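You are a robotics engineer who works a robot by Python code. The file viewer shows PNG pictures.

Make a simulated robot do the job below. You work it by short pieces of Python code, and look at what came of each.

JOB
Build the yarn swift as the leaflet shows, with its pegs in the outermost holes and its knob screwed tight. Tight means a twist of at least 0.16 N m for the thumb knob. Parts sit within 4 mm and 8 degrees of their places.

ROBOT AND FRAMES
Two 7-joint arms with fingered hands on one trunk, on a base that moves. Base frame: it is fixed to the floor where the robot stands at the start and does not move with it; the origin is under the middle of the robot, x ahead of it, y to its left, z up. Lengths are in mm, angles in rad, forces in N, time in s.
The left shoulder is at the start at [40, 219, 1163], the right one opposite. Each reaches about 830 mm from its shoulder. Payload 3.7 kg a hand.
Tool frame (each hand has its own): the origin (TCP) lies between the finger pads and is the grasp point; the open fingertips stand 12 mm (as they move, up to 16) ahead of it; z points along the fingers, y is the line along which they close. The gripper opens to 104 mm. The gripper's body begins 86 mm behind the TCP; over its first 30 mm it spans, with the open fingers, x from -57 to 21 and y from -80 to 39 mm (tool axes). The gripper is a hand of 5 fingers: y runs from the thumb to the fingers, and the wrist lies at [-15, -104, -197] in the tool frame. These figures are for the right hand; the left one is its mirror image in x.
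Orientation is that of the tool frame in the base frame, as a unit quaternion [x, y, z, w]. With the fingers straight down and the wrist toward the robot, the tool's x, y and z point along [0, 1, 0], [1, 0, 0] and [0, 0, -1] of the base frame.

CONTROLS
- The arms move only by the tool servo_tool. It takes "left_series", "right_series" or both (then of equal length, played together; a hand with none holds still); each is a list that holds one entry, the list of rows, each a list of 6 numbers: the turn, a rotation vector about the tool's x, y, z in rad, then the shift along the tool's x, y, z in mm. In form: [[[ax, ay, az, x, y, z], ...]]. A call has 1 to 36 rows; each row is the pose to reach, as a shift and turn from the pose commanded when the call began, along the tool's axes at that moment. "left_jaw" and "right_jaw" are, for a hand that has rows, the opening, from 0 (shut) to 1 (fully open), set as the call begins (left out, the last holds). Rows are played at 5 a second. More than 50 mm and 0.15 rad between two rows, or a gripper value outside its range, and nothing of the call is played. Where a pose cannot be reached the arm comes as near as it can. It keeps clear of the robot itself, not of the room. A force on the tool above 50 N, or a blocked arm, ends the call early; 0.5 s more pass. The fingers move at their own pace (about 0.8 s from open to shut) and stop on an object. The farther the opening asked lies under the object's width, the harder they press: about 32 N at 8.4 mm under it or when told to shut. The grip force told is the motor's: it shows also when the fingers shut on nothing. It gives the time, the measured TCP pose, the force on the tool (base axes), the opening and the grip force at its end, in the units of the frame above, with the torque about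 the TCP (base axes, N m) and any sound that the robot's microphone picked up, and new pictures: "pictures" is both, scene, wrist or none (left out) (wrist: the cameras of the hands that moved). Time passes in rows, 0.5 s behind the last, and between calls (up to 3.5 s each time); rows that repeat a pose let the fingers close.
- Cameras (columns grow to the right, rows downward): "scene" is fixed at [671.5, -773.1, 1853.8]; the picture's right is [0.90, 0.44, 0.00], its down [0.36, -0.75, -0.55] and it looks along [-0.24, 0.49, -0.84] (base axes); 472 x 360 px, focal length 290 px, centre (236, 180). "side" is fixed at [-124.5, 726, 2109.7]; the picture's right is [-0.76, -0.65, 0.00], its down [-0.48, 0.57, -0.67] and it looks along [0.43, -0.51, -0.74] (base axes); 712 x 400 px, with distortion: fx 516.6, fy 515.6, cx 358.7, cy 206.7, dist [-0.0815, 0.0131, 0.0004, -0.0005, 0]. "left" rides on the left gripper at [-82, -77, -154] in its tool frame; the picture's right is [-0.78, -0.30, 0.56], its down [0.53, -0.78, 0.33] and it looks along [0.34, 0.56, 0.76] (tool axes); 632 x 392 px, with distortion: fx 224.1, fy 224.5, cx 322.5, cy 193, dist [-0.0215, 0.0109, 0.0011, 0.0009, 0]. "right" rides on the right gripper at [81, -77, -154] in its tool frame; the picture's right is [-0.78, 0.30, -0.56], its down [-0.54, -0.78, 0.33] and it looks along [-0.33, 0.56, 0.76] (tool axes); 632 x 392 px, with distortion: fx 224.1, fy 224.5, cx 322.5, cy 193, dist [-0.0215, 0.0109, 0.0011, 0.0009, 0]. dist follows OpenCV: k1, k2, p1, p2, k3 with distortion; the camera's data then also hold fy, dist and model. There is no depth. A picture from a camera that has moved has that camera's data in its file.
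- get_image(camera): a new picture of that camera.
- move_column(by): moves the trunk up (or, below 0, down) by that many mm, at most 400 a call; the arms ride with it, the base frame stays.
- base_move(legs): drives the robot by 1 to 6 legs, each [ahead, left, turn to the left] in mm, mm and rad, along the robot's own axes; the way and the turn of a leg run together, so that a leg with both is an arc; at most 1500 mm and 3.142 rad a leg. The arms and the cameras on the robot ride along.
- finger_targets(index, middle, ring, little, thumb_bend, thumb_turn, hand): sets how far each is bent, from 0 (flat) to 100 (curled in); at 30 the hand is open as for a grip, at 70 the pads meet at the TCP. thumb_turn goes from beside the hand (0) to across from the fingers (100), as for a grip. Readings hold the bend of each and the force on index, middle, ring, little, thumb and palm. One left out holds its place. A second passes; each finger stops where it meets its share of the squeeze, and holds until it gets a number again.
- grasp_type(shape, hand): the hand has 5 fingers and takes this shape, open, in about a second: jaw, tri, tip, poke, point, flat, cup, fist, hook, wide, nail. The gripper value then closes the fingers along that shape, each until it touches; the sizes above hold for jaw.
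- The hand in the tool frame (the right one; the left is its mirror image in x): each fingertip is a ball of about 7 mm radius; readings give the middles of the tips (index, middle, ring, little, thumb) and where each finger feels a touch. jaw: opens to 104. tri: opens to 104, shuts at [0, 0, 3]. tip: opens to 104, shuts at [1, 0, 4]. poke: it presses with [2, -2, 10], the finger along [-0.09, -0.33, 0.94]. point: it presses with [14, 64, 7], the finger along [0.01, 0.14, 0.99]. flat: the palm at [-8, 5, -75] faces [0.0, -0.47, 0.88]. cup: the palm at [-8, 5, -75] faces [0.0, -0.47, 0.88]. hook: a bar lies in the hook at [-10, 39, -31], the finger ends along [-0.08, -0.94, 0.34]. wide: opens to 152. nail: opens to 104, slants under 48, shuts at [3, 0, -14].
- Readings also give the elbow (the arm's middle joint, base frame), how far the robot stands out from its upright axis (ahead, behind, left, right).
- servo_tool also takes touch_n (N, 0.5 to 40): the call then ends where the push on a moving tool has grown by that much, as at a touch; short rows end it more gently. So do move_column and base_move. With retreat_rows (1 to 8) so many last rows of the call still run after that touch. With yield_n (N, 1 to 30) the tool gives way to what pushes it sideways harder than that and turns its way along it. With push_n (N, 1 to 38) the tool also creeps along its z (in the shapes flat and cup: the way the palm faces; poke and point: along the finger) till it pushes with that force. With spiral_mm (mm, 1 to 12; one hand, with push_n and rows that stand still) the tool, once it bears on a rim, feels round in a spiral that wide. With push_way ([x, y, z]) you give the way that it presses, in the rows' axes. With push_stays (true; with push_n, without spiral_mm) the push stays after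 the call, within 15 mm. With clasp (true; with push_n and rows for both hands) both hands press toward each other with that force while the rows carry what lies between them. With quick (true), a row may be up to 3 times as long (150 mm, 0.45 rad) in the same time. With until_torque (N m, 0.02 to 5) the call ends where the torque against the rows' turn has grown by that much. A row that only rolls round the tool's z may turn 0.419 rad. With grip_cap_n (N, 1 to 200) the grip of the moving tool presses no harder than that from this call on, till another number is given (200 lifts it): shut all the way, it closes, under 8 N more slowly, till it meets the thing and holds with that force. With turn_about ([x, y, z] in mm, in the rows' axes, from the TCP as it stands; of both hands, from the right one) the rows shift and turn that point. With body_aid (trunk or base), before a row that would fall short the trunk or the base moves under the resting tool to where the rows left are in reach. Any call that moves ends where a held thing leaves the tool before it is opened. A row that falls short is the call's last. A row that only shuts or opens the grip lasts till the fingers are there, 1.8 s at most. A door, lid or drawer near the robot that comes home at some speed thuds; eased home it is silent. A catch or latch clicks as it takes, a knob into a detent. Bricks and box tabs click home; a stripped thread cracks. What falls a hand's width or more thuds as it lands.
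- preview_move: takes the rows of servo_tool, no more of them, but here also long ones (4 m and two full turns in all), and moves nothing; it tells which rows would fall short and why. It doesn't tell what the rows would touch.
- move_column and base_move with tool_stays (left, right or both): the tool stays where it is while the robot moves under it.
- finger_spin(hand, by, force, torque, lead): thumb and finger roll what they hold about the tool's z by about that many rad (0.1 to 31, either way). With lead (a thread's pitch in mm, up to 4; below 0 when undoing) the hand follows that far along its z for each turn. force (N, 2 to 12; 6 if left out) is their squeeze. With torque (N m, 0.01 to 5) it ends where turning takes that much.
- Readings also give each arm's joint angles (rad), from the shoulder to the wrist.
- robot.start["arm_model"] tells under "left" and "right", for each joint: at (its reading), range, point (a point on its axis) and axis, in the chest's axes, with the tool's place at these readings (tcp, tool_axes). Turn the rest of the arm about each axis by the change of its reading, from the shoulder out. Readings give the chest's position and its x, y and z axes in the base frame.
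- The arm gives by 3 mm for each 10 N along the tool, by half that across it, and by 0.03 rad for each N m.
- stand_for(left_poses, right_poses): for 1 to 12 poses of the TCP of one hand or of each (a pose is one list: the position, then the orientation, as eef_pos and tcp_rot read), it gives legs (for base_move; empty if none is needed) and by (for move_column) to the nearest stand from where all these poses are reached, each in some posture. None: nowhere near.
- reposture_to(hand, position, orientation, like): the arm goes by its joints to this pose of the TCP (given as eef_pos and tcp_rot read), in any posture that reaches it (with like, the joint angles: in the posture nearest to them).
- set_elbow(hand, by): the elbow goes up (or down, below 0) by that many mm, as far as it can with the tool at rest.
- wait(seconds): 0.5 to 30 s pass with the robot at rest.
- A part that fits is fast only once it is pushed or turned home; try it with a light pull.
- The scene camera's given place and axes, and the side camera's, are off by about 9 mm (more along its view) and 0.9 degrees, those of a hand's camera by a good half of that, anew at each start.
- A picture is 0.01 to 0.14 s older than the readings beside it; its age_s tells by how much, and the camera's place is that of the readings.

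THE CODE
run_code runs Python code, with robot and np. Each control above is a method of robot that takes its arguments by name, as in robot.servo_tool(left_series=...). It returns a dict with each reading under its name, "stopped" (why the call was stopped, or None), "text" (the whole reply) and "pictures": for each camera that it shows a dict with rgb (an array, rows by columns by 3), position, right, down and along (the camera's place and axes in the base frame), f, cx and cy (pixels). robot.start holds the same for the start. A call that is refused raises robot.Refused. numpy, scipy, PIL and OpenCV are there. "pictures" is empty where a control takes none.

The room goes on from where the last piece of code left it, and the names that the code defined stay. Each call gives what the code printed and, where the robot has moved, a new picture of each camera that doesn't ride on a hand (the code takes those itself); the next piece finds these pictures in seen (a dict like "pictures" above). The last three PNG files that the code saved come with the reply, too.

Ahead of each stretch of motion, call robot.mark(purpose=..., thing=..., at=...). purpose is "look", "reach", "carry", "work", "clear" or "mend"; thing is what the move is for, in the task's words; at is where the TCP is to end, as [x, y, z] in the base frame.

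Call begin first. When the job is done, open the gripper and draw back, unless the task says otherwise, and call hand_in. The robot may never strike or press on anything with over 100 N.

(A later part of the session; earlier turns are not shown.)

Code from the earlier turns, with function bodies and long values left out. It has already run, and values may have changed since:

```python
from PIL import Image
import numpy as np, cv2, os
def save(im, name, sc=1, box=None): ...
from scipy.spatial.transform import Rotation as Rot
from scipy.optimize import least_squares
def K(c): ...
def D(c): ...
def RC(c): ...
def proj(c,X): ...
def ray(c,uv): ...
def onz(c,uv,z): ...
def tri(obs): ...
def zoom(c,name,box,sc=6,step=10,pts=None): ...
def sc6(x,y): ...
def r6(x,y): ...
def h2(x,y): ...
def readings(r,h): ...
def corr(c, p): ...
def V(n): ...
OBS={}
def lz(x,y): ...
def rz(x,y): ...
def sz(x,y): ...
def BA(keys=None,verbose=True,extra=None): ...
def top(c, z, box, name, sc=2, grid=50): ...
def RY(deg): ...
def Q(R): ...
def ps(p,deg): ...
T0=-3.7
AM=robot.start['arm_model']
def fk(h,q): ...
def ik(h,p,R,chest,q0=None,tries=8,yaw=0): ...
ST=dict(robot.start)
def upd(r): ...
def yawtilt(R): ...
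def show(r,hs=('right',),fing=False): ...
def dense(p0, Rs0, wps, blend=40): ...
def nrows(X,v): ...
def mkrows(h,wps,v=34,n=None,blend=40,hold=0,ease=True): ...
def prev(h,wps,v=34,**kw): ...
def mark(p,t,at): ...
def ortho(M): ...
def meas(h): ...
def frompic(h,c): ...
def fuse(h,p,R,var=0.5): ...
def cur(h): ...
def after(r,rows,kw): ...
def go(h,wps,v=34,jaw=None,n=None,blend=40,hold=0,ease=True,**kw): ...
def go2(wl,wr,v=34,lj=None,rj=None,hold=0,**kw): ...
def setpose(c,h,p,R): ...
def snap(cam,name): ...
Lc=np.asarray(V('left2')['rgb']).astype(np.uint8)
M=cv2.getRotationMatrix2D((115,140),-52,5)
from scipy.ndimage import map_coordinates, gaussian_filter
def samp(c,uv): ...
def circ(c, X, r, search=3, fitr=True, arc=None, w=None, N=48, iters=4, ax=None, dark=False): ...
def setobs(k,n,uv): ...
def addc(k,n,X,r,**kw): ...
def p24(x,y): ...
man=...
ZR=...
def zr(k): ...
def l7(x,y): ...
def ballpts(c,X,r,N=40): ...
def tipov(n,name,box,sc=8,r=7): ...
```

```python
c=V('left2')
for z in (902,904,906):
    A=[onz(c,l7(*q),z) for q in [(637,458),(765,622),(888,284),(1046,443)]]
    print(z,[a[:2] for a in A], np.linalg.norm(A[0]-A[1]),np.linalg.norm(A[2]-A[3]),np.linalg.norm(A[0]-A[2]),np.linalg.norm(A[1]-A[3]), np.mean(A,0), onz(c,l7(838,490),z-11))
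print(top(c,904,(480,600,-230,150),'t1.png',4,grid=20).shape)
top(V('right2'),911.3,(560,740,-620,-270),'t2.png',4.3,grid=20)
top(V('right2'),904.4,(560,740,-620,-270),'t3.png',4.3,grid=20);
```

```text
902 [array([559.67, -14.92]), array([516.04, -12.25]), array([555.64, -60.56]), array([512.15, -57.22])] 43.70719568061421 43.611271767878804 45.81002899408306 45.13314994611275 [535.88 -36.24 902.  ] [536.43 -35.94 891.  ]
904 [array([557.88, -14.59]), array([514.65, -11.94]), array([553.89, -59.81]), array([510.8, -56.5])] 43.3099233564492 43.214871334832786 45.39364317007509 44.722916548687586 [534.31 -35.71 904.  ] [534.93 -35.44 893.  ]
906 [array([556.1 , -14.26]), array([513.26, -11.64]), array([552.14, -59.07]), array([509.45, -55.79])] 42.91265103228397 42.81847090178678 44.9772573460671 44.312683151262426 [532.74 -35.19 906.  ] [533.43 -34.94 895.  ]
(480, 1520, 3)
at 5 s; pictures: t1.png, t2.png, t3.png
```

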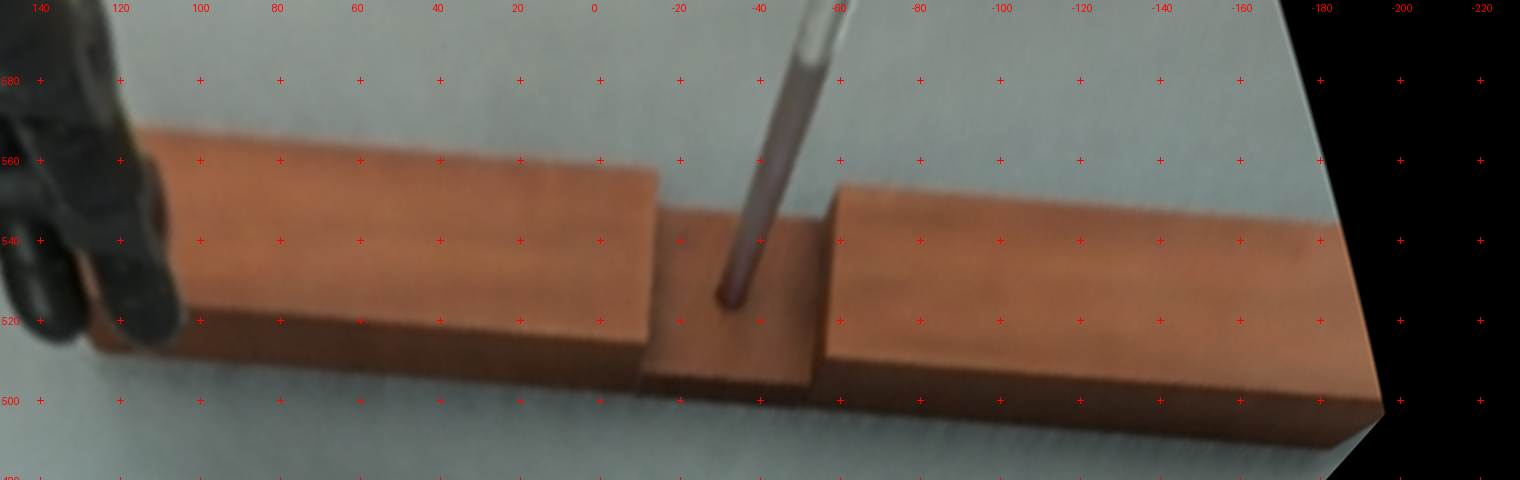

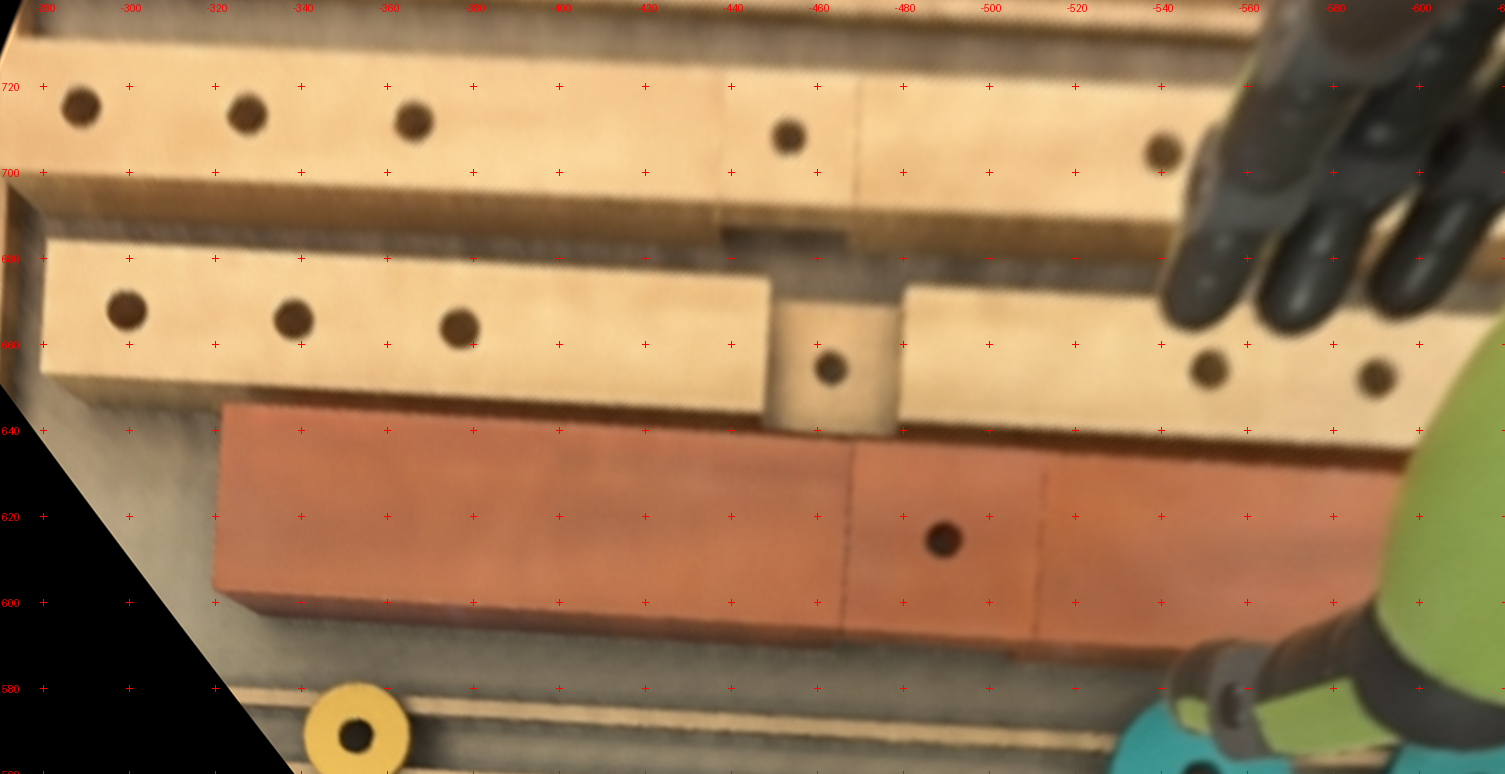

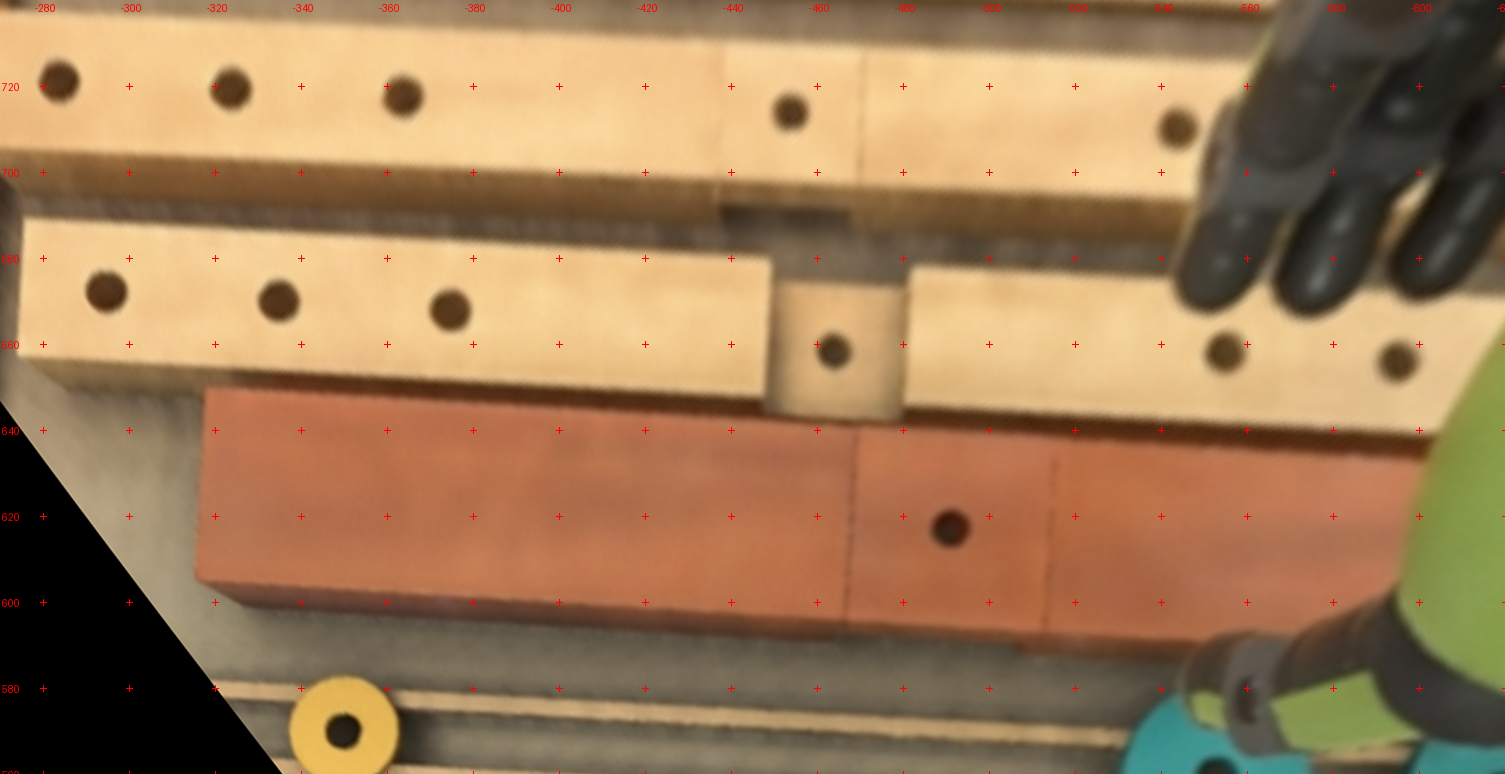

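```python
wl=[((544.5,78.6,955),RY(-4.5),45),((544.5,78.6,899.5),RY(-4.5))]
prev('left',wl)
mark('reach','base bar with spindle',(544.5,78.6,899.5))
r=go('left',wl,v=26); show(r,('left',),True)
snap('left','left3'); save(V('left3'),'l.png',2.4)
```

```text
every row is in reach
left fingertips at the last pose, as now bent (base frame): [[582.0, 70.0, 896.0], [584.0, 87.0, 896.0], [586.0, 102.0, 900.0], [589.0, 118.0, 912.0], [504.0, 83.0, 897.0]]
 dev left [-1.1 -0.1 -0.2] [0.01 0.16 0.04]
t 7.5 stopped None
left [544.06  78.56 899.42] ypr [-4.48  0.08 -0.  ] F [0.9, -0.3, -0.3] M [-0.04, -0.01, 0.01] w 66.0 grip 0.1 elb [378.5, 388.9, 1139.6] q [1.497, 0.621, -1.716, 2.037, 0.784, -1.326, 1.48]
  tips [[-5.4, 39.1, 3.2], [10.7, 38.8, 3.5], [26.3, 39.4, -0.1], [43.6, 42.6, -12.1], [1.3, -39.6, 2.4]] ff [0.0, 0.1, 0.1, 0.0, 0.1, 0.0] bend [45.0, 45.0, 45.0, 44.0, 44.0, 100.0]
  >> left joints allow a turn about the tool's z of [3.84, -1.92]
 picdev left [-0.48 -0.94  1.11]
at 8 s; pictures: scene, side, l.png
```

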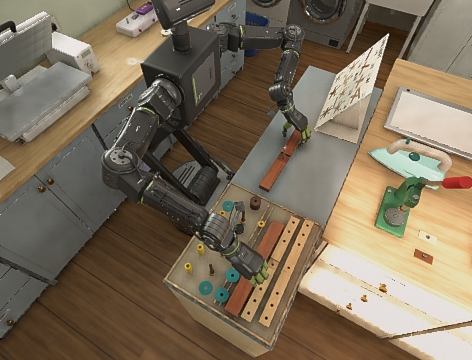

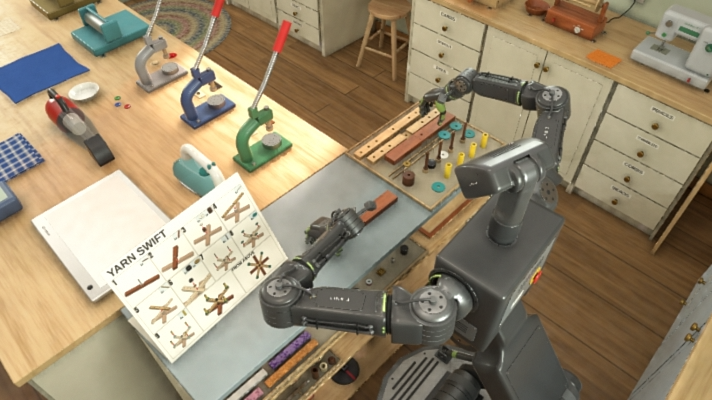

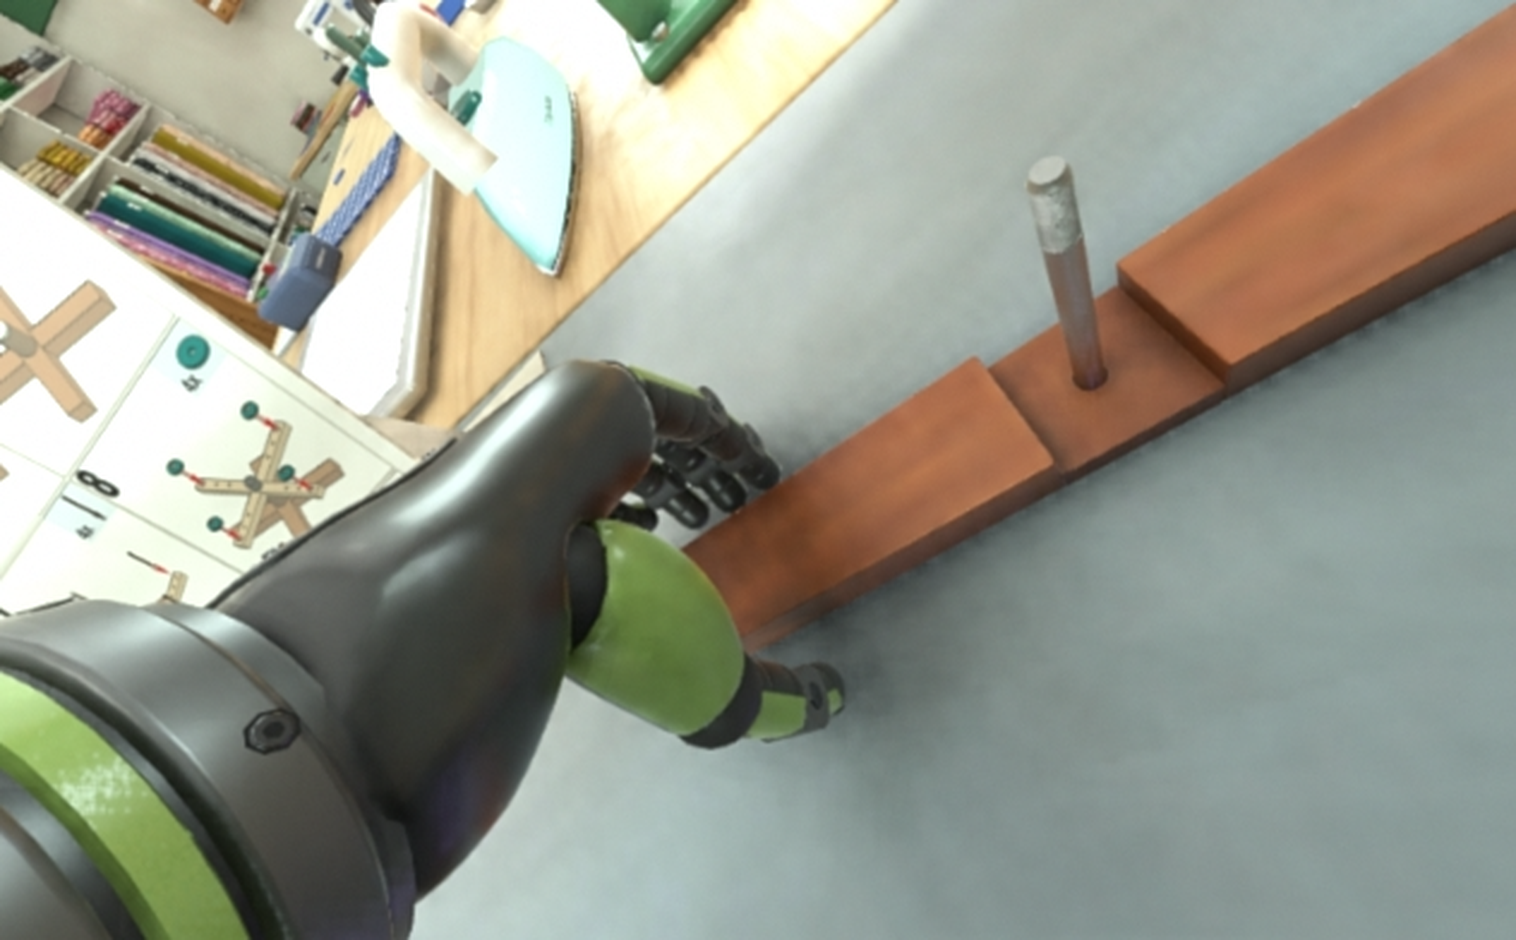

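```python
zoom(V('left3'),'l.png',(390,55,530,215),7)
OBS['c1']=[('left2',l7(637,458)),('left3',p24(975,355.5))]
OBS['c2']=[('left2',l7(765,622)),('left3',p24(1054,464))]
OBS['c3']=[('left2',l7(888,284)),('left3',p24(1117,263))]
OBS['c4']=[('left2',l7(1046,443)),('left3',p24(1230,368))]
OBS['sp_top2']=[('left2',l7(699,107)),('left3',p24(1047,170))]
OBS['sp_base2']=[('left2',l7(838,487)),('left3',p24(1090,375))]
for k in ['c1','c2','c3','c4','sp_top2','sp_base2']: print(k,*tri([(V(n),uv) for n,uv in OBS[k]]))
```

```text
c1 [564.89 -16.6  896.03] [array([ 0.5, -0.3]), array([-0.8,  0.5])]
c2 [517.43 -12.79 899.96] [array([ 0.2, -0.1]), array([-0.3,  0.2])]
c3 [557.61 -62.26 900.45] [array([ 0.6, -0.9]), array([-1. ,  1.5])]
c4 [512.72 -58.11 901.54] [array([ 0.5, -0.6]), array([-1.,  1.])]
sp_top2 [535.84 -36.98 974.23] [array([ 0.3, -1.4]), array([-0.9,  2.8])]
sp_base2 [538.53 -37.76 889.08] [array([ 0.7, -0.7]), array([-1.2,  1. ])]
at 8 s; pictures: l.png
```

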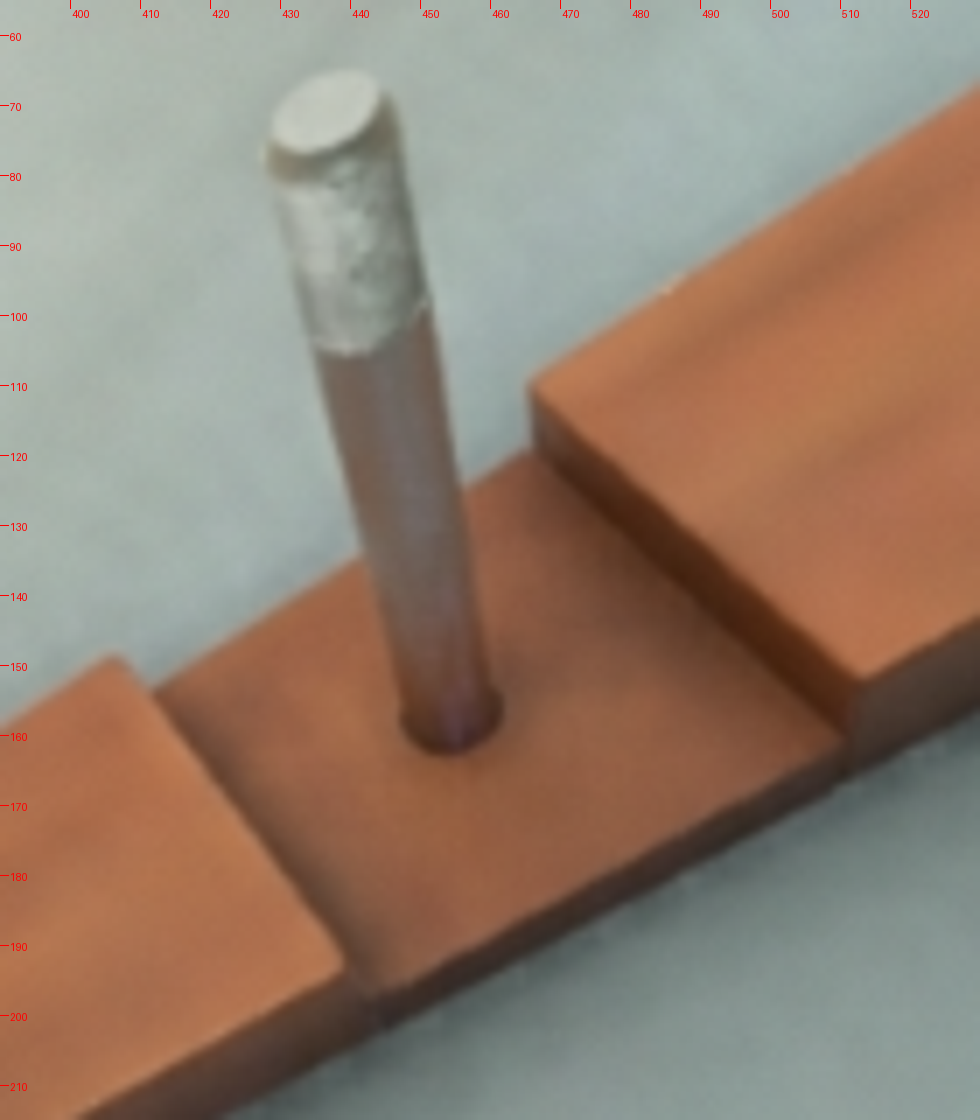

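```python
p,R=cur('left')
r=go('left',[(p+[0.7,0,-2.2],R)],n=2,hold=2,jaw=0); show(r,('left',),True)
snap('left','left4'); save(V('left4'),'l.png',2.4)
```

```text
dev left [-0.92  0.11  0.46] [-0.05 -0.03  0.04]
t 8.8 stopped None
left [544.41  78.32 897.64] ypr [-4.49  0.1  -0.05] F [1.3, 0.3, 0.8] M [-0.02, 0.02, 0.02] w 42.4 grip 16.6 elb [380.8, 384.6, 1141.6] q [1.494, 0.62, -1.716, 2.032, 0.78, -1.323, 1.48]
  tips [[-6.1, 26.1, 5.1], [11.0, 32.9, 4.1], [27.2, 24.3, 1.3], [43.0, 27.6, -12.1], [0.2, -29.8, 2.6]] ff [1.7, 0.1, 1.0, 0.1, 2.1, 0.0] bend [55.0, 50.0, 56.0, 56.0, 54.0, 100.0]
  >> left_mean force [0.8, -0.05, -0.18]
  >> left_touch [[-5.8, 20.2, 4.4], None, [26.9, 18.3, 0.9], None, [0.0, -23.8, 2.9]]
  >> right_mean force [-0.1, 0.21, -0.11]
  >> left joints allow a turn about the tool's z of [3.84, -1.92]
 picdev left [-0.94  0.43 -0.86]
at 9 s; pictures: scene, side, l.png
```

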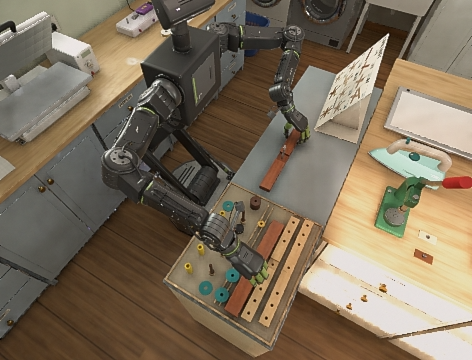

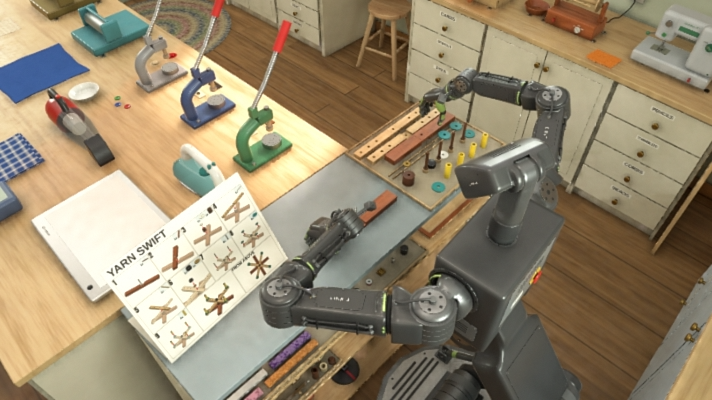

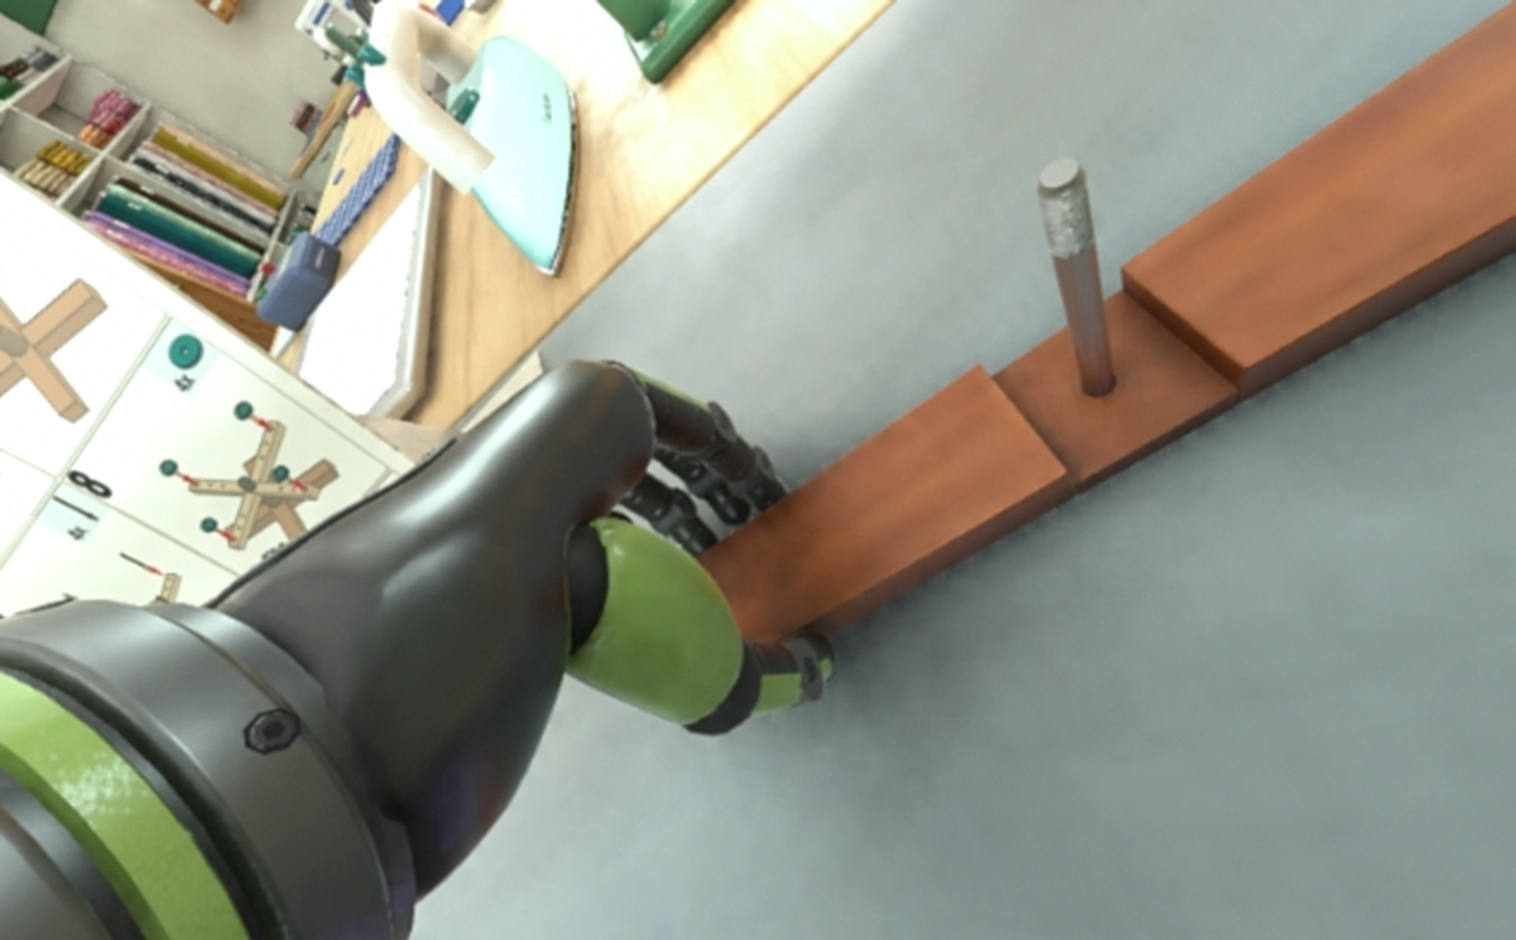

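```python
def rest(t=0.5,hs=('left','right')):
    r=upd(robot.wait(seconds=t)); return r
r=rest(); show(r,('left',),True)
snap('left','left4')
C=np.array([578,-50.]); Y1=-48.7
def udir(yaw): return RY(yaw)[:,0]
pl=np.r_[C,0]+115*udir(Y1); print(pl)
```

```text
t 9.3 stopped None
left [544.23  78.4  897.48] ypr [-4.49  0.12 -0.06] F [-0.9, 0.0, -0.7] M [0.0, -0.02, -0.09] w 35.1 grip 31.4 elb [379.6, 386.0, 1141.5] q [1.494, 0.62, -1.717, 2.033, 0.778, -1.321, 1.478]
  tips [[-5.3, 26.1, 3.9], [10.9, 27.1, 2.7], [28.2, 26.4, 0.4], [42.4, 24.9, -11.9], [-0.3, -26.7, 3.0]] ff [18.0, 5.1, 5.4, 0.1, 28.8, 0.0] bend [55.0, 56.0, 56.0, 58.0, 55.0, 100.0]
  >> left_mean force [-0.51, -0.28, 0.02]
  >> left_touch [[-6.0, 22.5, 4.1], [11.0, 22.3, 3.4], [27.3, 21.4, -0.4], None, [-0.5, -21.6, 2.8]]
  >> right_mean force [0.14, -0.07, 0.26]
 picdev left [-1.    0.67 -0.34]
[664.4  25.9   0. ]
at 9 s; pictures: scene, side
```

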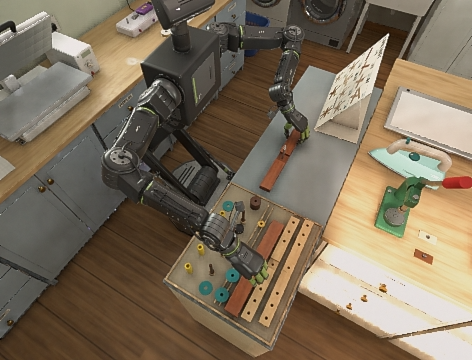

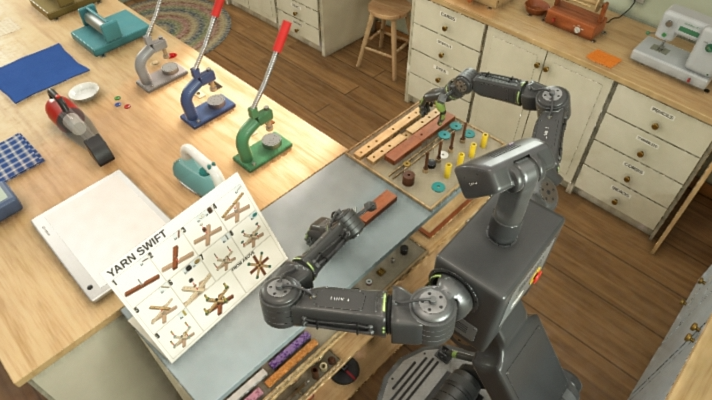

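```python
p,R=cur('left')
wl=[(p+[0,0,12],R,10),((664.4,25.9,p[2]+12),RY(Y1),10),((664.4,25.9,p[2]),RY(Y1))]
prev('left',wl,v=20)
mark('carry','base bar with spindle',(664.4,25.9,p[2]))
r=go('left',wl,v=20,hold=2); show(r,('left',),True)
snap('left','left5'); save(V('left5'),'l.png',2.4)
```

```text
every row is in reach
left fingertips at the last pose, as now bent (base frame): [[678.0, 3.0, 894.0], [691.0, 13.0, 895.0], [703.0, 25.0, 898.0], [714.0, 35.0, 910.0], [647.0, 46.0, 895.0]]
 dev left [ 0.8  -0.9   0.57] [-0.17 -0.19 -0.19]
t 13.0 stopped None
left [664.68  25.59 897.62] ypr [-48.79  -0.12   0.01] F [0.5, 0.4, -1.7] M [-0.04, 0.06, 0.08] w 32.3 grip 32.4 elb [406.4, 327.1, 1135.4] q [1.491, 0.415, -1.658, 1.3, 1.496, -0.787, 0.056]
  tips [[-5.3, 26.1, 3.9], [10.9, 25.9, 3.6], [27.0, 25.2, 0.1], [43.0, 22.5, -12.4], [1.0, -26.2, 3.6]] ff [19.6, 7.4, 5.6, 0.1, 32.0, 0.0] bend [55.0, 56.0, 56.0, 60.0, 55.0, 100.0]
  >> left_mean force [-0.29, -0.48, -1.32]
  >> left_touch [[-5.5, 22.0, 4.4], [11.0, 22.6, 1.8], [26.7, 20.8, 0.5], None, [1.1, -21.9, 3.2]]
  >> right_mean force [0.0, 0.58, 0.14]
  >> left joints allow a turn about the tool's z of [0.873, -2.269]
 picdev left [ 0.98 -0.14  0.27]
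at 13 s; pictures: scene, side, l.png
```

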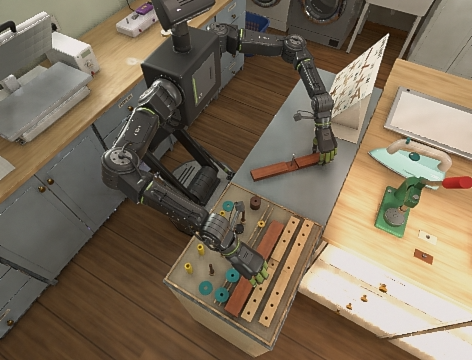

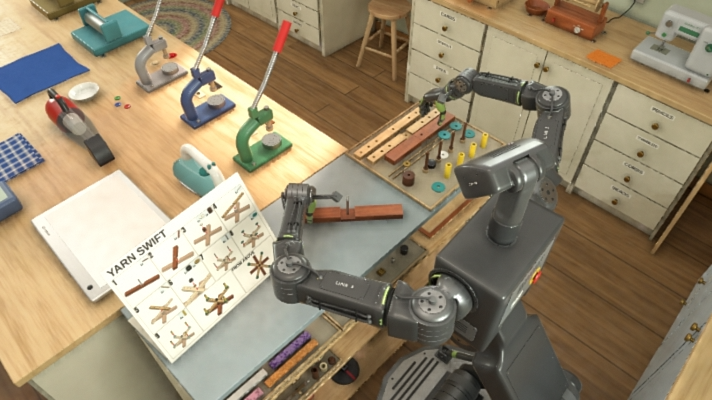

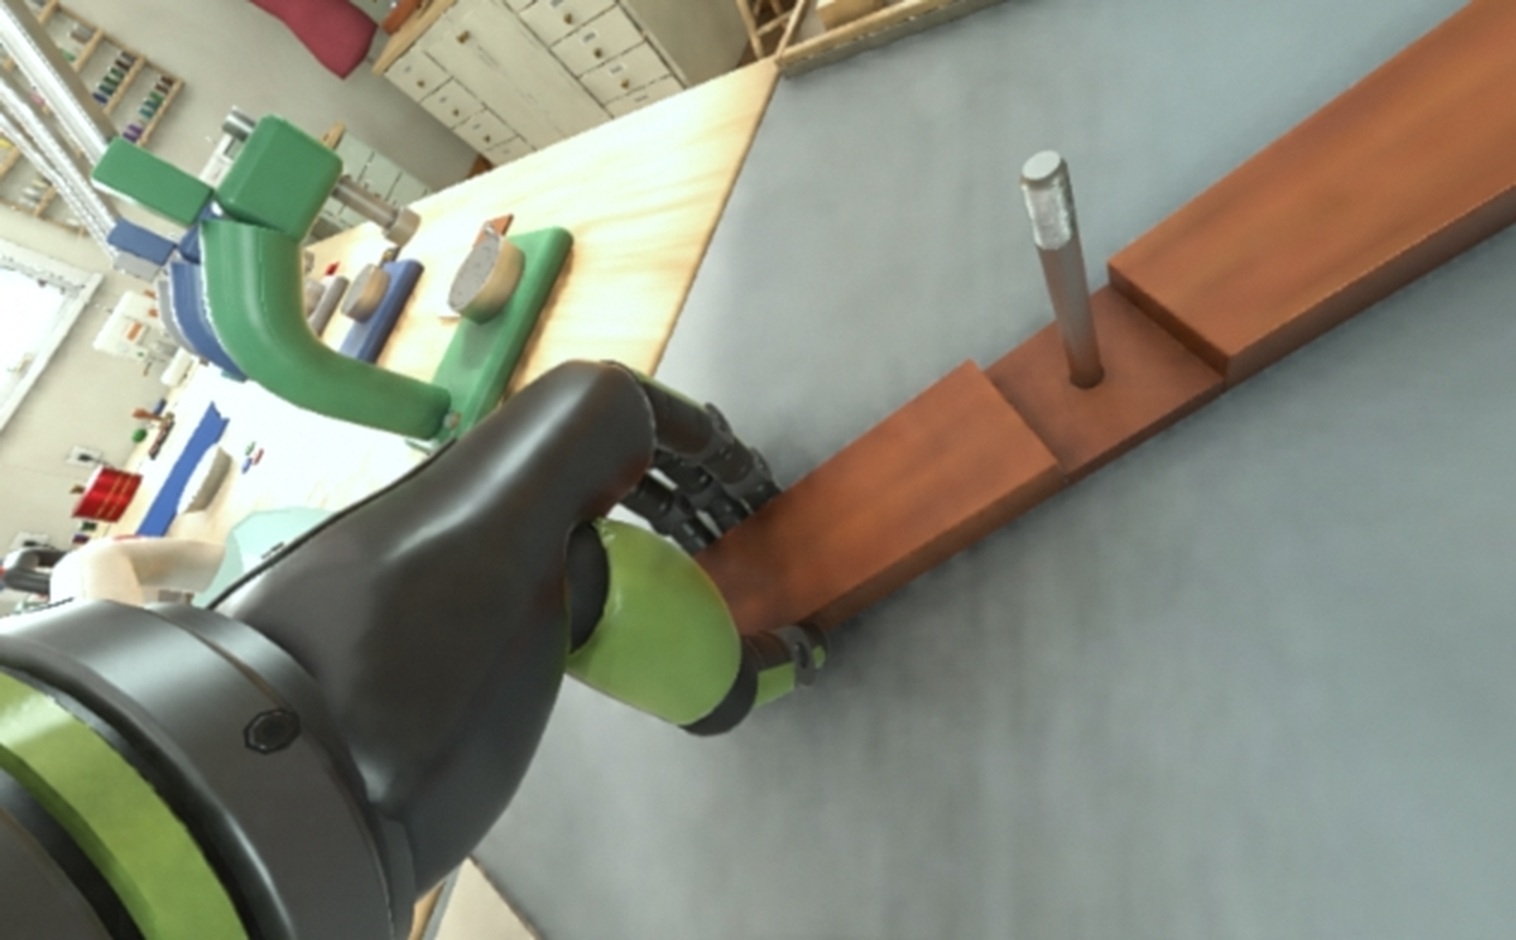

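```python
Y2=Y1+90
tg=np.r_[C,1000]-40*udir(Y2)
prev('right',[((609,-526,1020),RY(T0)),(tg,RY(Y2)),(tg-[0,0,100],RY(Y2))])
print(ST['right_joint angles'],ST['chest position'],ST['trunk travel left (down, up)'])
def selfmotion(h,p,R,chest,n=60):
    lo,hi=np.array(AM[h]['range']).T; rng=np.random.default_rng(1); out=[]
    pp=np.array(p)-chest
    for t in range(n):
        f=lambda q:np.r_[fk(h,q)[0]-pp,200*Rot.from_matrix(fk(h,q)[1].T@R).as_rotvec()]
        s=least_squares(f,lo+(hi-lo)*rng.uniform(.1,.9,7),bounds=(lo,hi),max_nfev=40)
        if s.cost<0.1: out.append(np.r_[s.x,fk(h,s.x)[2][3]+chest])
    out=np.array(out); return out[np.argsort(out[:,0])]
CH=np.array([72,-3,1162.])
o=selfmotion('right',(609,-526,967),RY(T0),CH); print(o[o[:,5]<0])
o=selfmotion('right',(432,-333,900),RY(T0),CH); print(o[o[:,5]<0])
```

```text
right hand would fall short: row 19, 20, 21, 22 (row 19: joint 1, 2 at its end (1 is at the shoulder); short by 18.0 mm and 0.0 rad; another posture of the arm reaches the last pose; with body_aid the robot looks for a place from which the rows are in reach)
right fingertips at the last pose, as now bent (base frame): [[627.0, -52.0, 895.0], [638.0, -65.0, 895.0], [649.0, -77.0, 899.0], [661.0, -87.0, 911.0], [579.0, -102.0, 896.0]]
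[-0.89, 1.923, 0.637, 1.351, 1.801, -0.703, 0.086] [72.5, -2.9, 1161.5] [-400.0, 71.0]
[[  -0.75    2.5    -0.31    1.34   -2.67   -0.39   -1.06  295.83 -414.18 1333.15]
 [  -0.74    2.07    0.28    1.34    2.1    -0.53   -0.03  231.46 -494.85 1266.54]
 [  -0.74    2.09    0.25    1.34    2.14   -0.52   -0.05  233.35 -492.48 1270.54]
 [   0.71    0.97   -0.11    1.34    0.95   -1.41   -0.07  243.72 -480.36 1039.21]
 [   0.71    0.99   -0.14    1.34    0.98   -1.39   -0.06  241.12 -483.58 1043.35]
 [   0.71    0.99   -0.14    1.34    0.98   -1.39   -0.06  241.1  -483.62 1043.39]
 [   0.73    0.7     0.23    1.34    0.62   -1.61   -0.28  285.08 -428.81  999.22]
 [   0.8     0.55    0.42    1.34    0.39   -1.7    -0.43  314.92 -391.56  990.6 ]
 [   0.8     1.14   -0.43    1.34    1.15   -1.25    0.02  224.47 -504.26 1079.06]
 [   0.81    1.14   -0.44    1.34    1.16   -1.24    0.03  224.05 -504.79 1080.28]
 [   0.82    1.15   -0.47    1.34    1.17   -1.23    0.03  222.92 -506.19 1083.64]
 [   0.83    1.16   -0.49    1.34    1.18   -1.22    0.04  222.12 -507.17 1086.11]
 [   0.86    1.18   -0.55    1.34    1.21   -1.2     0.05  220.25 -509.49 1092.36]
 [   1.01    1.25   -0.8     1.34    1.3    -1.11    0.08  215.01 -515.96 1114.8 ]
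 [   1.01    1.25   -0.8     1.34    1.3    -1.11    0.08  215.01 -515.96 1114.81]
 [   1.04    1.26   -0.85    1.34    1.32   -1.1     0.08  214.4  -516.71 1118.21]
 [   1.12    0.18    0.96    1.34   -0.31   -1.72   -0.95  393.73 -292.88 1038.42]
 [   1.3     0.08    1.22    1.34   -0.6    -1.62   -1.15  415.81 -265.09 1086.61]
 [   1.42    1.31   -1.37    1.34    1.46   -0.97    0.11  210.78 -521.1  1152.21]
 [   1.5     1.31   -1.47    1.34    1.48   -0.95    0.11  210.58 -521.32 1158.17]
 [   1.74    1.31   -1.79    1.34    1.56   -0.88    0.11  210.78 -521.01 1176.31]]
[[  -1.15    1.52    0.87    2.41    0.78   -1.03    1.09  115.14 -537.21 1151.57]
 [  -0.68    1.47    0.43    2.41    0.78   -1.07    1.04  110.57 -536.17 1134.66]
 [  -0.54    2.54   -0.31    2.41   -0.09   -0.54    2.62  259.24 -402.77 1376.22]
 [  -0.43    2.25   -0.24    2.41    0.34   -0.58    2.    208.87 -469.24 1333.62]
 [  -0.36    2.08   -0.21    2.41    0.52   -0.66    1.72  182.13 -497.96 1298.92]
 [  -0.32    1.23    0.2     2.41    0.79   -1.27    0.83   96.92 -519.86 1059.77]
 [  -0.32    1.22    0.2     2.41    0.79   -1.27    0.82   96.77 -519.28 1058.11]
 [  -0.25    1.88   -0.2     2.41    0.66   -0.79    1.44  152.66 -522.94 1248.31]
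 [  -0.24    1.86   -0.21    2.41    0.67   -0.8     1.42  150.78 -524.22 1244.53]
 [  -0.22    1.84   -0.21    2.41    0.68   -0.81    1.39  147.61 -526.31 1237.94]
 [  -0.21    1.83   -0.22    2.41    0.69   -0.82    1.37  145.62 -527.54 1233.72]
 [  -0.21    1.82   -0.22    2.41    0.69   -0.82    1.37  145.38 -527.69 1233.2 ]
 [  -0.18    0.93    0.23    2.41    0.74   -1.49    0.59   95.92 -476.66  976.78]
 [  -0.11    0.72    0.27    2.41    0.68   -1.64    0.42  105.1  -434.4   928.93]
 [  -0.06    0.6     0.31    2.41    0.62   -1.73    0.3   114.81 -403.59  903.99]
 [   0.05    1.68   -0.4     2.41    0.75   -0.93    1.21  127.81 -535.8  1190.55]
 [   0.16    1.65   -0.49    2.41    0.75   -0.95    1.19  125.29 -536.46 1183.5 ]
 [   0.18    0.07    0.52    2.41    0.27   -2.     -0.27  185.   -252.79  855.91]
 [   0.31    1.64   -0.63    2.41    0.76   -0.96    1.17  123.22 -536.88 1177.47]
 [   0.43    1.63   -0.75    2.41    0.76   -0.97    1.16  122.04 -537.07 1173.94]
 [   0.83    1.61   -1.14    2.41    0.77   -0.99    1.13  119.73 -537.31 1166.78]
 [   0.96    1.61   -1.26    2.41    0.77   -1.      1.13  119.19 -537.34 1165.08]
 [   1.2     1.61   -1.5     2.41    0.77   -1.      1.12  118.3  -537.36 1162.22]
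 [   1.43    1.61   -1.72    2.41    0.77   -1.01    1.11  117.5  -537.36 1159.59]
 [   1.46    1.61   -1.75    2.41    0.77   -1.01    1.11  117.41 -537.36 1159.27]
 [   2.     -0.37    2.28    2.41   -0.79   -1.22   -2.2   389.19 -117.92 1277.4 ]
 [   2.07    1.63   -2.35    2.41    0.78   -1.04    1.08  114.61 -537.15 1149.67]
 [   2.21   -0.16    2.48    2.41   -0.77   -0.99   -2.45  372.61 -180.61 1338.72]
 [   2.29   -0.06    2.55    2.41   -0.74   -0.9    -2.57  360.97 -212.16 1358.74]]
at 13 s; pictures: scene, side
```

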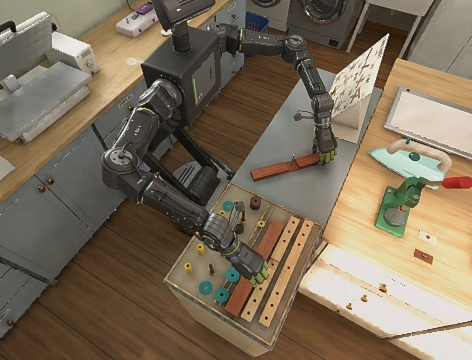

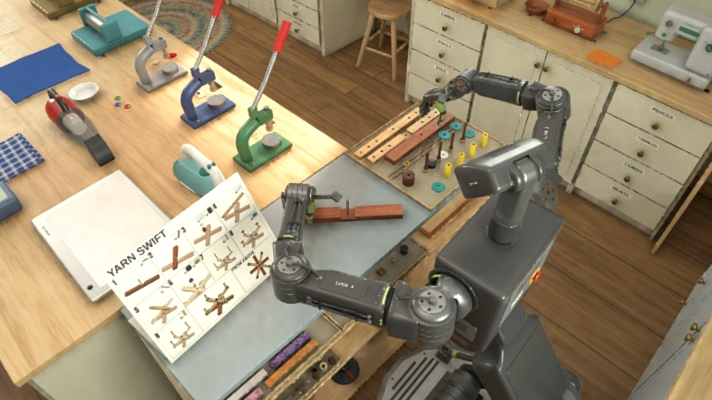

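```python
def ikel(h,p,R,q0,elz=None,chest=None):
    chest=CH if chest is None else chest
    lo,hi=np.array(AM[h]['range']).T; pp=np.array(p)-chest
    def f(q):
        a,b,pts=fk(h,q)
        return np.r_[a-pp,200*Rot.from_matrix(b.T@R).as_rotvec(),(0.1*(pts[3][2]+chest[2]-elz) if elz else 0),0.05*(q-q0)]
    s=least_squares(f,np.clip(q0,lo+1e-3,hi-1e-3),bounds=(lo,hi)); return s.x,np.linalg.norm(s.fun[:6])
def jpath(h,qa,qb):
    for t in np.linspace(0,1,9):
        p,R,pts=fk(h,qa+(qb-qa)*t); print(round(t,2),(p+CH).round(),yawtilt(R).round(),(pts[3]+CH).round())
qa=np.array(ST['right_joint angles'])
for z0,z1,elz in ((967,967,1150),(967,1000,1150),(1020,1020,1170),(967,1020,1120)):
    q1,_=ikel('right',(609,-526,z0),RY(T0),qa)
    qb,e=ikel('right',(609,-526,z1),RY(T0),np.array([1.42,1.31,-1.37,1.34,1.46,-0.97,0.11]),elz); print(z0,z1,q1,qb,e); jpath('right',q1,qb)
```

```text
967 967 [-0.91  1.93  0.64  1.34  1.81 -0.69  0.08] [ 1.39  1.31 -1.33  1.34  1.45 -0.98  0.11] 7.418916023083937e-07
0.0 [ 609. -526.  967.] [-4. -0. -0.] [ 218. -512. 1227.]
0.12 [ 574. -586.  988.] [-10.  -1.  -2.] [ 182. -522. 1231.]
0.25 [ 541. -625.  990.] [-15.  -1.  -2.] [ 152. -529. 1221.]
0.38 [ 517. -643.  976.] [-18.  -1.   0.] [ 132. -534. 1201.]
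0.5 [ 511. -639.  955.] [-19.   0.   2.] [ 127. -537. 1177.]
0.62 [ 521. -619.  937.] [-17.   1.   4.] [ 135. -536. 1155.]
0.75 [ 546. -589.  931.] [-13.   1.   5.] [ 155. -534. 1140.]
0.88 [ 577. -555.  940.] [-9.  1.  4.] [ 182. -528. 1138.]
1.0 [ 609. -526.  967.] [-4. -0.  0.] [ 211. -521. 1150.]
967 1000 [-0.91  1.93  0.64  1.34  1.81 -0.69  0.08] [ 1.37  1.29 -1.19  1.33  1.42 -1.1   0.09] 4.110509550347902e-06
0.0 [ 609. -526.  967.] [-4. -0. -0.] [ 218. -512. 1227.]
0.12 [ 575. -585.  992.] [-10.  -1.  -2.] [ 182. -522. 1231.]
0.25 [ 542. -623.  997.] [-14.  -1.  -2.] [ 152. -530. 1221.]
0.38 [ 519. -640.  987.] [-17.  -1.   0.] [ 133. -535. 1200.]
0.5 [ 513. -638.  970.] [-18.   0.   3.] [ 128. -537. 1176.]
0.62 [ 523. -619.  957.] [-17.   1.   5.] [ 136. -536. 1154.]
0.75 [ 547. -589.  954.] [-13.   1.   5.] [ 157. -533. 1139.]
0.88 [ 578. -556.  968.] [-8.  1.  4.] [ 185. -528. 1137.]
1.0 [ 609. -526. 1000.] [-4. -0.  0.] [ 214. -520. 1150.]
1020 1020 [-0.8   1.94  0.66  1.32  1.82 -0.83  0.07] [ 1.61  1.3  -1.44  1.32  1.48 -1.09  0.09] 1.6467065135989008e-06
0.0 [ 609. -526. 1020.] [-4. -0. -0.] [ 212. -511. 1240.]
0.12 [ 570. -587. 1037.] [-10.  -1.  -1.] [ 174. -521. 1241.]
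0.25 [ 534. -626. 1033.] [-16.  -1.  -0.] [ 144. -529. 1227.]
0.38 [ 512. -642. 1014.] [-19.  -1.   2.] [ 126. -534. 1204.]
0.5 [ 509. -636.  991.] [-19.   1.   5.] [ 124. -537. 1178.]
0.62 [ 523. -614.  974.] [-17.   2.   7.] [ 137. -536. 1157.]
0.75 [ 550. -583.  971.] [-13.   2.   7.] [ 160. -533. 1147.]
0.88 [ 581. -551.  986.] [-8.  1.  5.] [ 188. -528. 1151.]
1.0 [ 609. -526. 1020.] [-4. -0. -0.] [ 214. -520. 1170.]
967 1020 [-0.91  1.93  0.64  1.34  1.81 -0.69  0.08] [ 1.09  1.21 -0.7   1.32  1.26 -1.28  0.05] 1.1048331913041019e-05
0.0 [ 609. -526.  967.] [-4. -0. -0.] [ 218. -512. 1227.]
0.12 [ 577. -582.  994.] [-9. -1. -2.] [ 182. -523. 1227.]
0.25 [ 545. -620. 1003.] [-13.  -1.  -2.] [ 153. -530. 1214.]
0.38 [ 523. -638.  998.] [-16.  -1.  -1.] [ 135. -535. 1192.]
0.5 [ 515. -638.  985.] [-17.   0.   1.] [ 131. -537. 1165.]
0.62 [ 523. -623.  975.] [-16.   1.   3.] [ 140. -535. 1140.]
0.75 [ 545. -596.  974.] [-13.   1.   4.] [ 162. -531. 1121.]
0.88 [ 576. -562.  988.] [-8.  1.  3.] [ 193. -523. 1114.]
1.0 [ 609. -526. 1020.] [-4. -0.  0.] [ 228. -512. 1120.]
at 13 s; pictures: none, as the robot has not moved
```

```python
for a,b,elz in (((560,-560,1060),(609,-526,1030),1130),((609,-526,1050),(609,-526,1050),1140),((560,-560,1060),(609,-526,1040),1160)):
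    q1,_=ikel('right',a,RY(T0),qa)
    qb,e=ikel('right',b,RY(T0),np.array([1.42,1.31,-1.37,1.34,1.46,-0.97,0.11]),elz); print(a,b,q1,qb,e); jpath('right',q1,qb)
```

```text
(560, -560, 1060) (609, -526, 1030) [-0.61  1.77  0.71  1.37  1.72 -1.05 -0.01] [ 1.17  1.23 -0.79  1.31  1.29 -1.28  0.06] 1.0430008882506635e-05
0.0 [ 560. -560. 1060.] [-4.  0.  0.] [ 167. -528. 1218.]
0.12 [ 536. -594. 1057.] [-8. -0.  0.] [ 146. -533. 1205.]
0.25 [ 518. -615. 1045.] [-12.  -0.   1.] [ 134. -536. 1187.]
0.38 [ 511. -622. 1028.] [-13.   0.   3.] [ 130. -537. 1167.]
0.5 [ 515. -616. 1012.] [-14.   1.   4.] [ 136. -536. 1147.]
0.62 [ 530. -601. 1000.] [-12.   1.   5.] [ 151. -533. 1130.]
0.75 [ 553. -579.  998.] [-10.   1.   5.] [ 173. -528. 1121.]
0.88 [ 581. -553. 1008.] [-7.  1.  3.] [ 200. -522. 1120.]
1.0 [ 609. -526. 1030.] [-4. -0.  0.] [ 228. -513. 1130.]
(609, -526, 1050) (609, -526, 1050) [-0.75  1.96  0.68  1.3   1.84 -0.9   0.05] [ 1.27  1.22 -0.85  1.3   1.31 -1.32  0.05] 1.2502604404066572e-05
0.0 [ 609. -526. 1050.] [-4. -0. -0.] [ 211. -509. 1249.]
0.12 [ 570. -585. 1066.] [-10.  -1.  -1.] [ 174. -520. 1244.]
0.25 [ 535. -624. 1064.] [-15.  -1.  -1.] [ 146. -529. 1227.]
0.38 [ 512. -642. 1048.] [-18.  -1.   1.] [ 130. -535. 1201.]
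0.5 [ 507. -642. 1026.] [-18.   1.   4.] [ 129. -537. 1173.]
0.62 [ 518. -625. 1010.] [-16.   1.   5.] [ 141. -536. 1148.]
0.75 [ 544. -596. 1006.] [-13.   2.   6.] [ 166. -531. 1132.]
0.88 [ 576. -562. 1018.] [-8.  1.  4.] [ 197. -523. 1129.]
1.0 [ 609. -526. 1050.] [-4. -0.  0.] [ 231. -513. 1140.]
(560, -560, 1060) (609, -526, 1040) [-0.61  1.77  0.71  1.37  1.72 -1.05 -0.01] [ 1.47  1.27 -1.18  1.31  1.42 -1.2   0.08] 7.55996644564022e-06
0.0 [ 560. -560. 1060.] [-4.  0.  0.] [ 167. -528. 1218.]
0.12 [ 535. -594. 1056.] [-9. -0.  0.] [ 146. -532. 1208.]
0.25 [ 518. -613. 1043.] [-12.  -0.   2.] [ 133. -535. 1191.]
0.38 [ 512. -618. 1025.] [-14.   1.   4.] [ 130. -537. 1172.]
0.5 [ 519. -610. 1008.] [-14.   1.   6.] [ 136. -536. 1154.]
0.62 [ 536. -592.  999.] [-12.   2.   7.] [ 152. -534. 1141.]
0.75 [ 559. -569. 1000.] [-9.  2.  6.] [ 174. -530. 1137.]
0.88 [ 585. -546. 1013.] [-6.  1.  4.] [ 198. -525. 1143.]
1.0 [ 609. -526. 1040.] [-4. -0.  0.] [ 221. -518. 1160.]
at 13 s; pictures: none, as the robot has not moved
```

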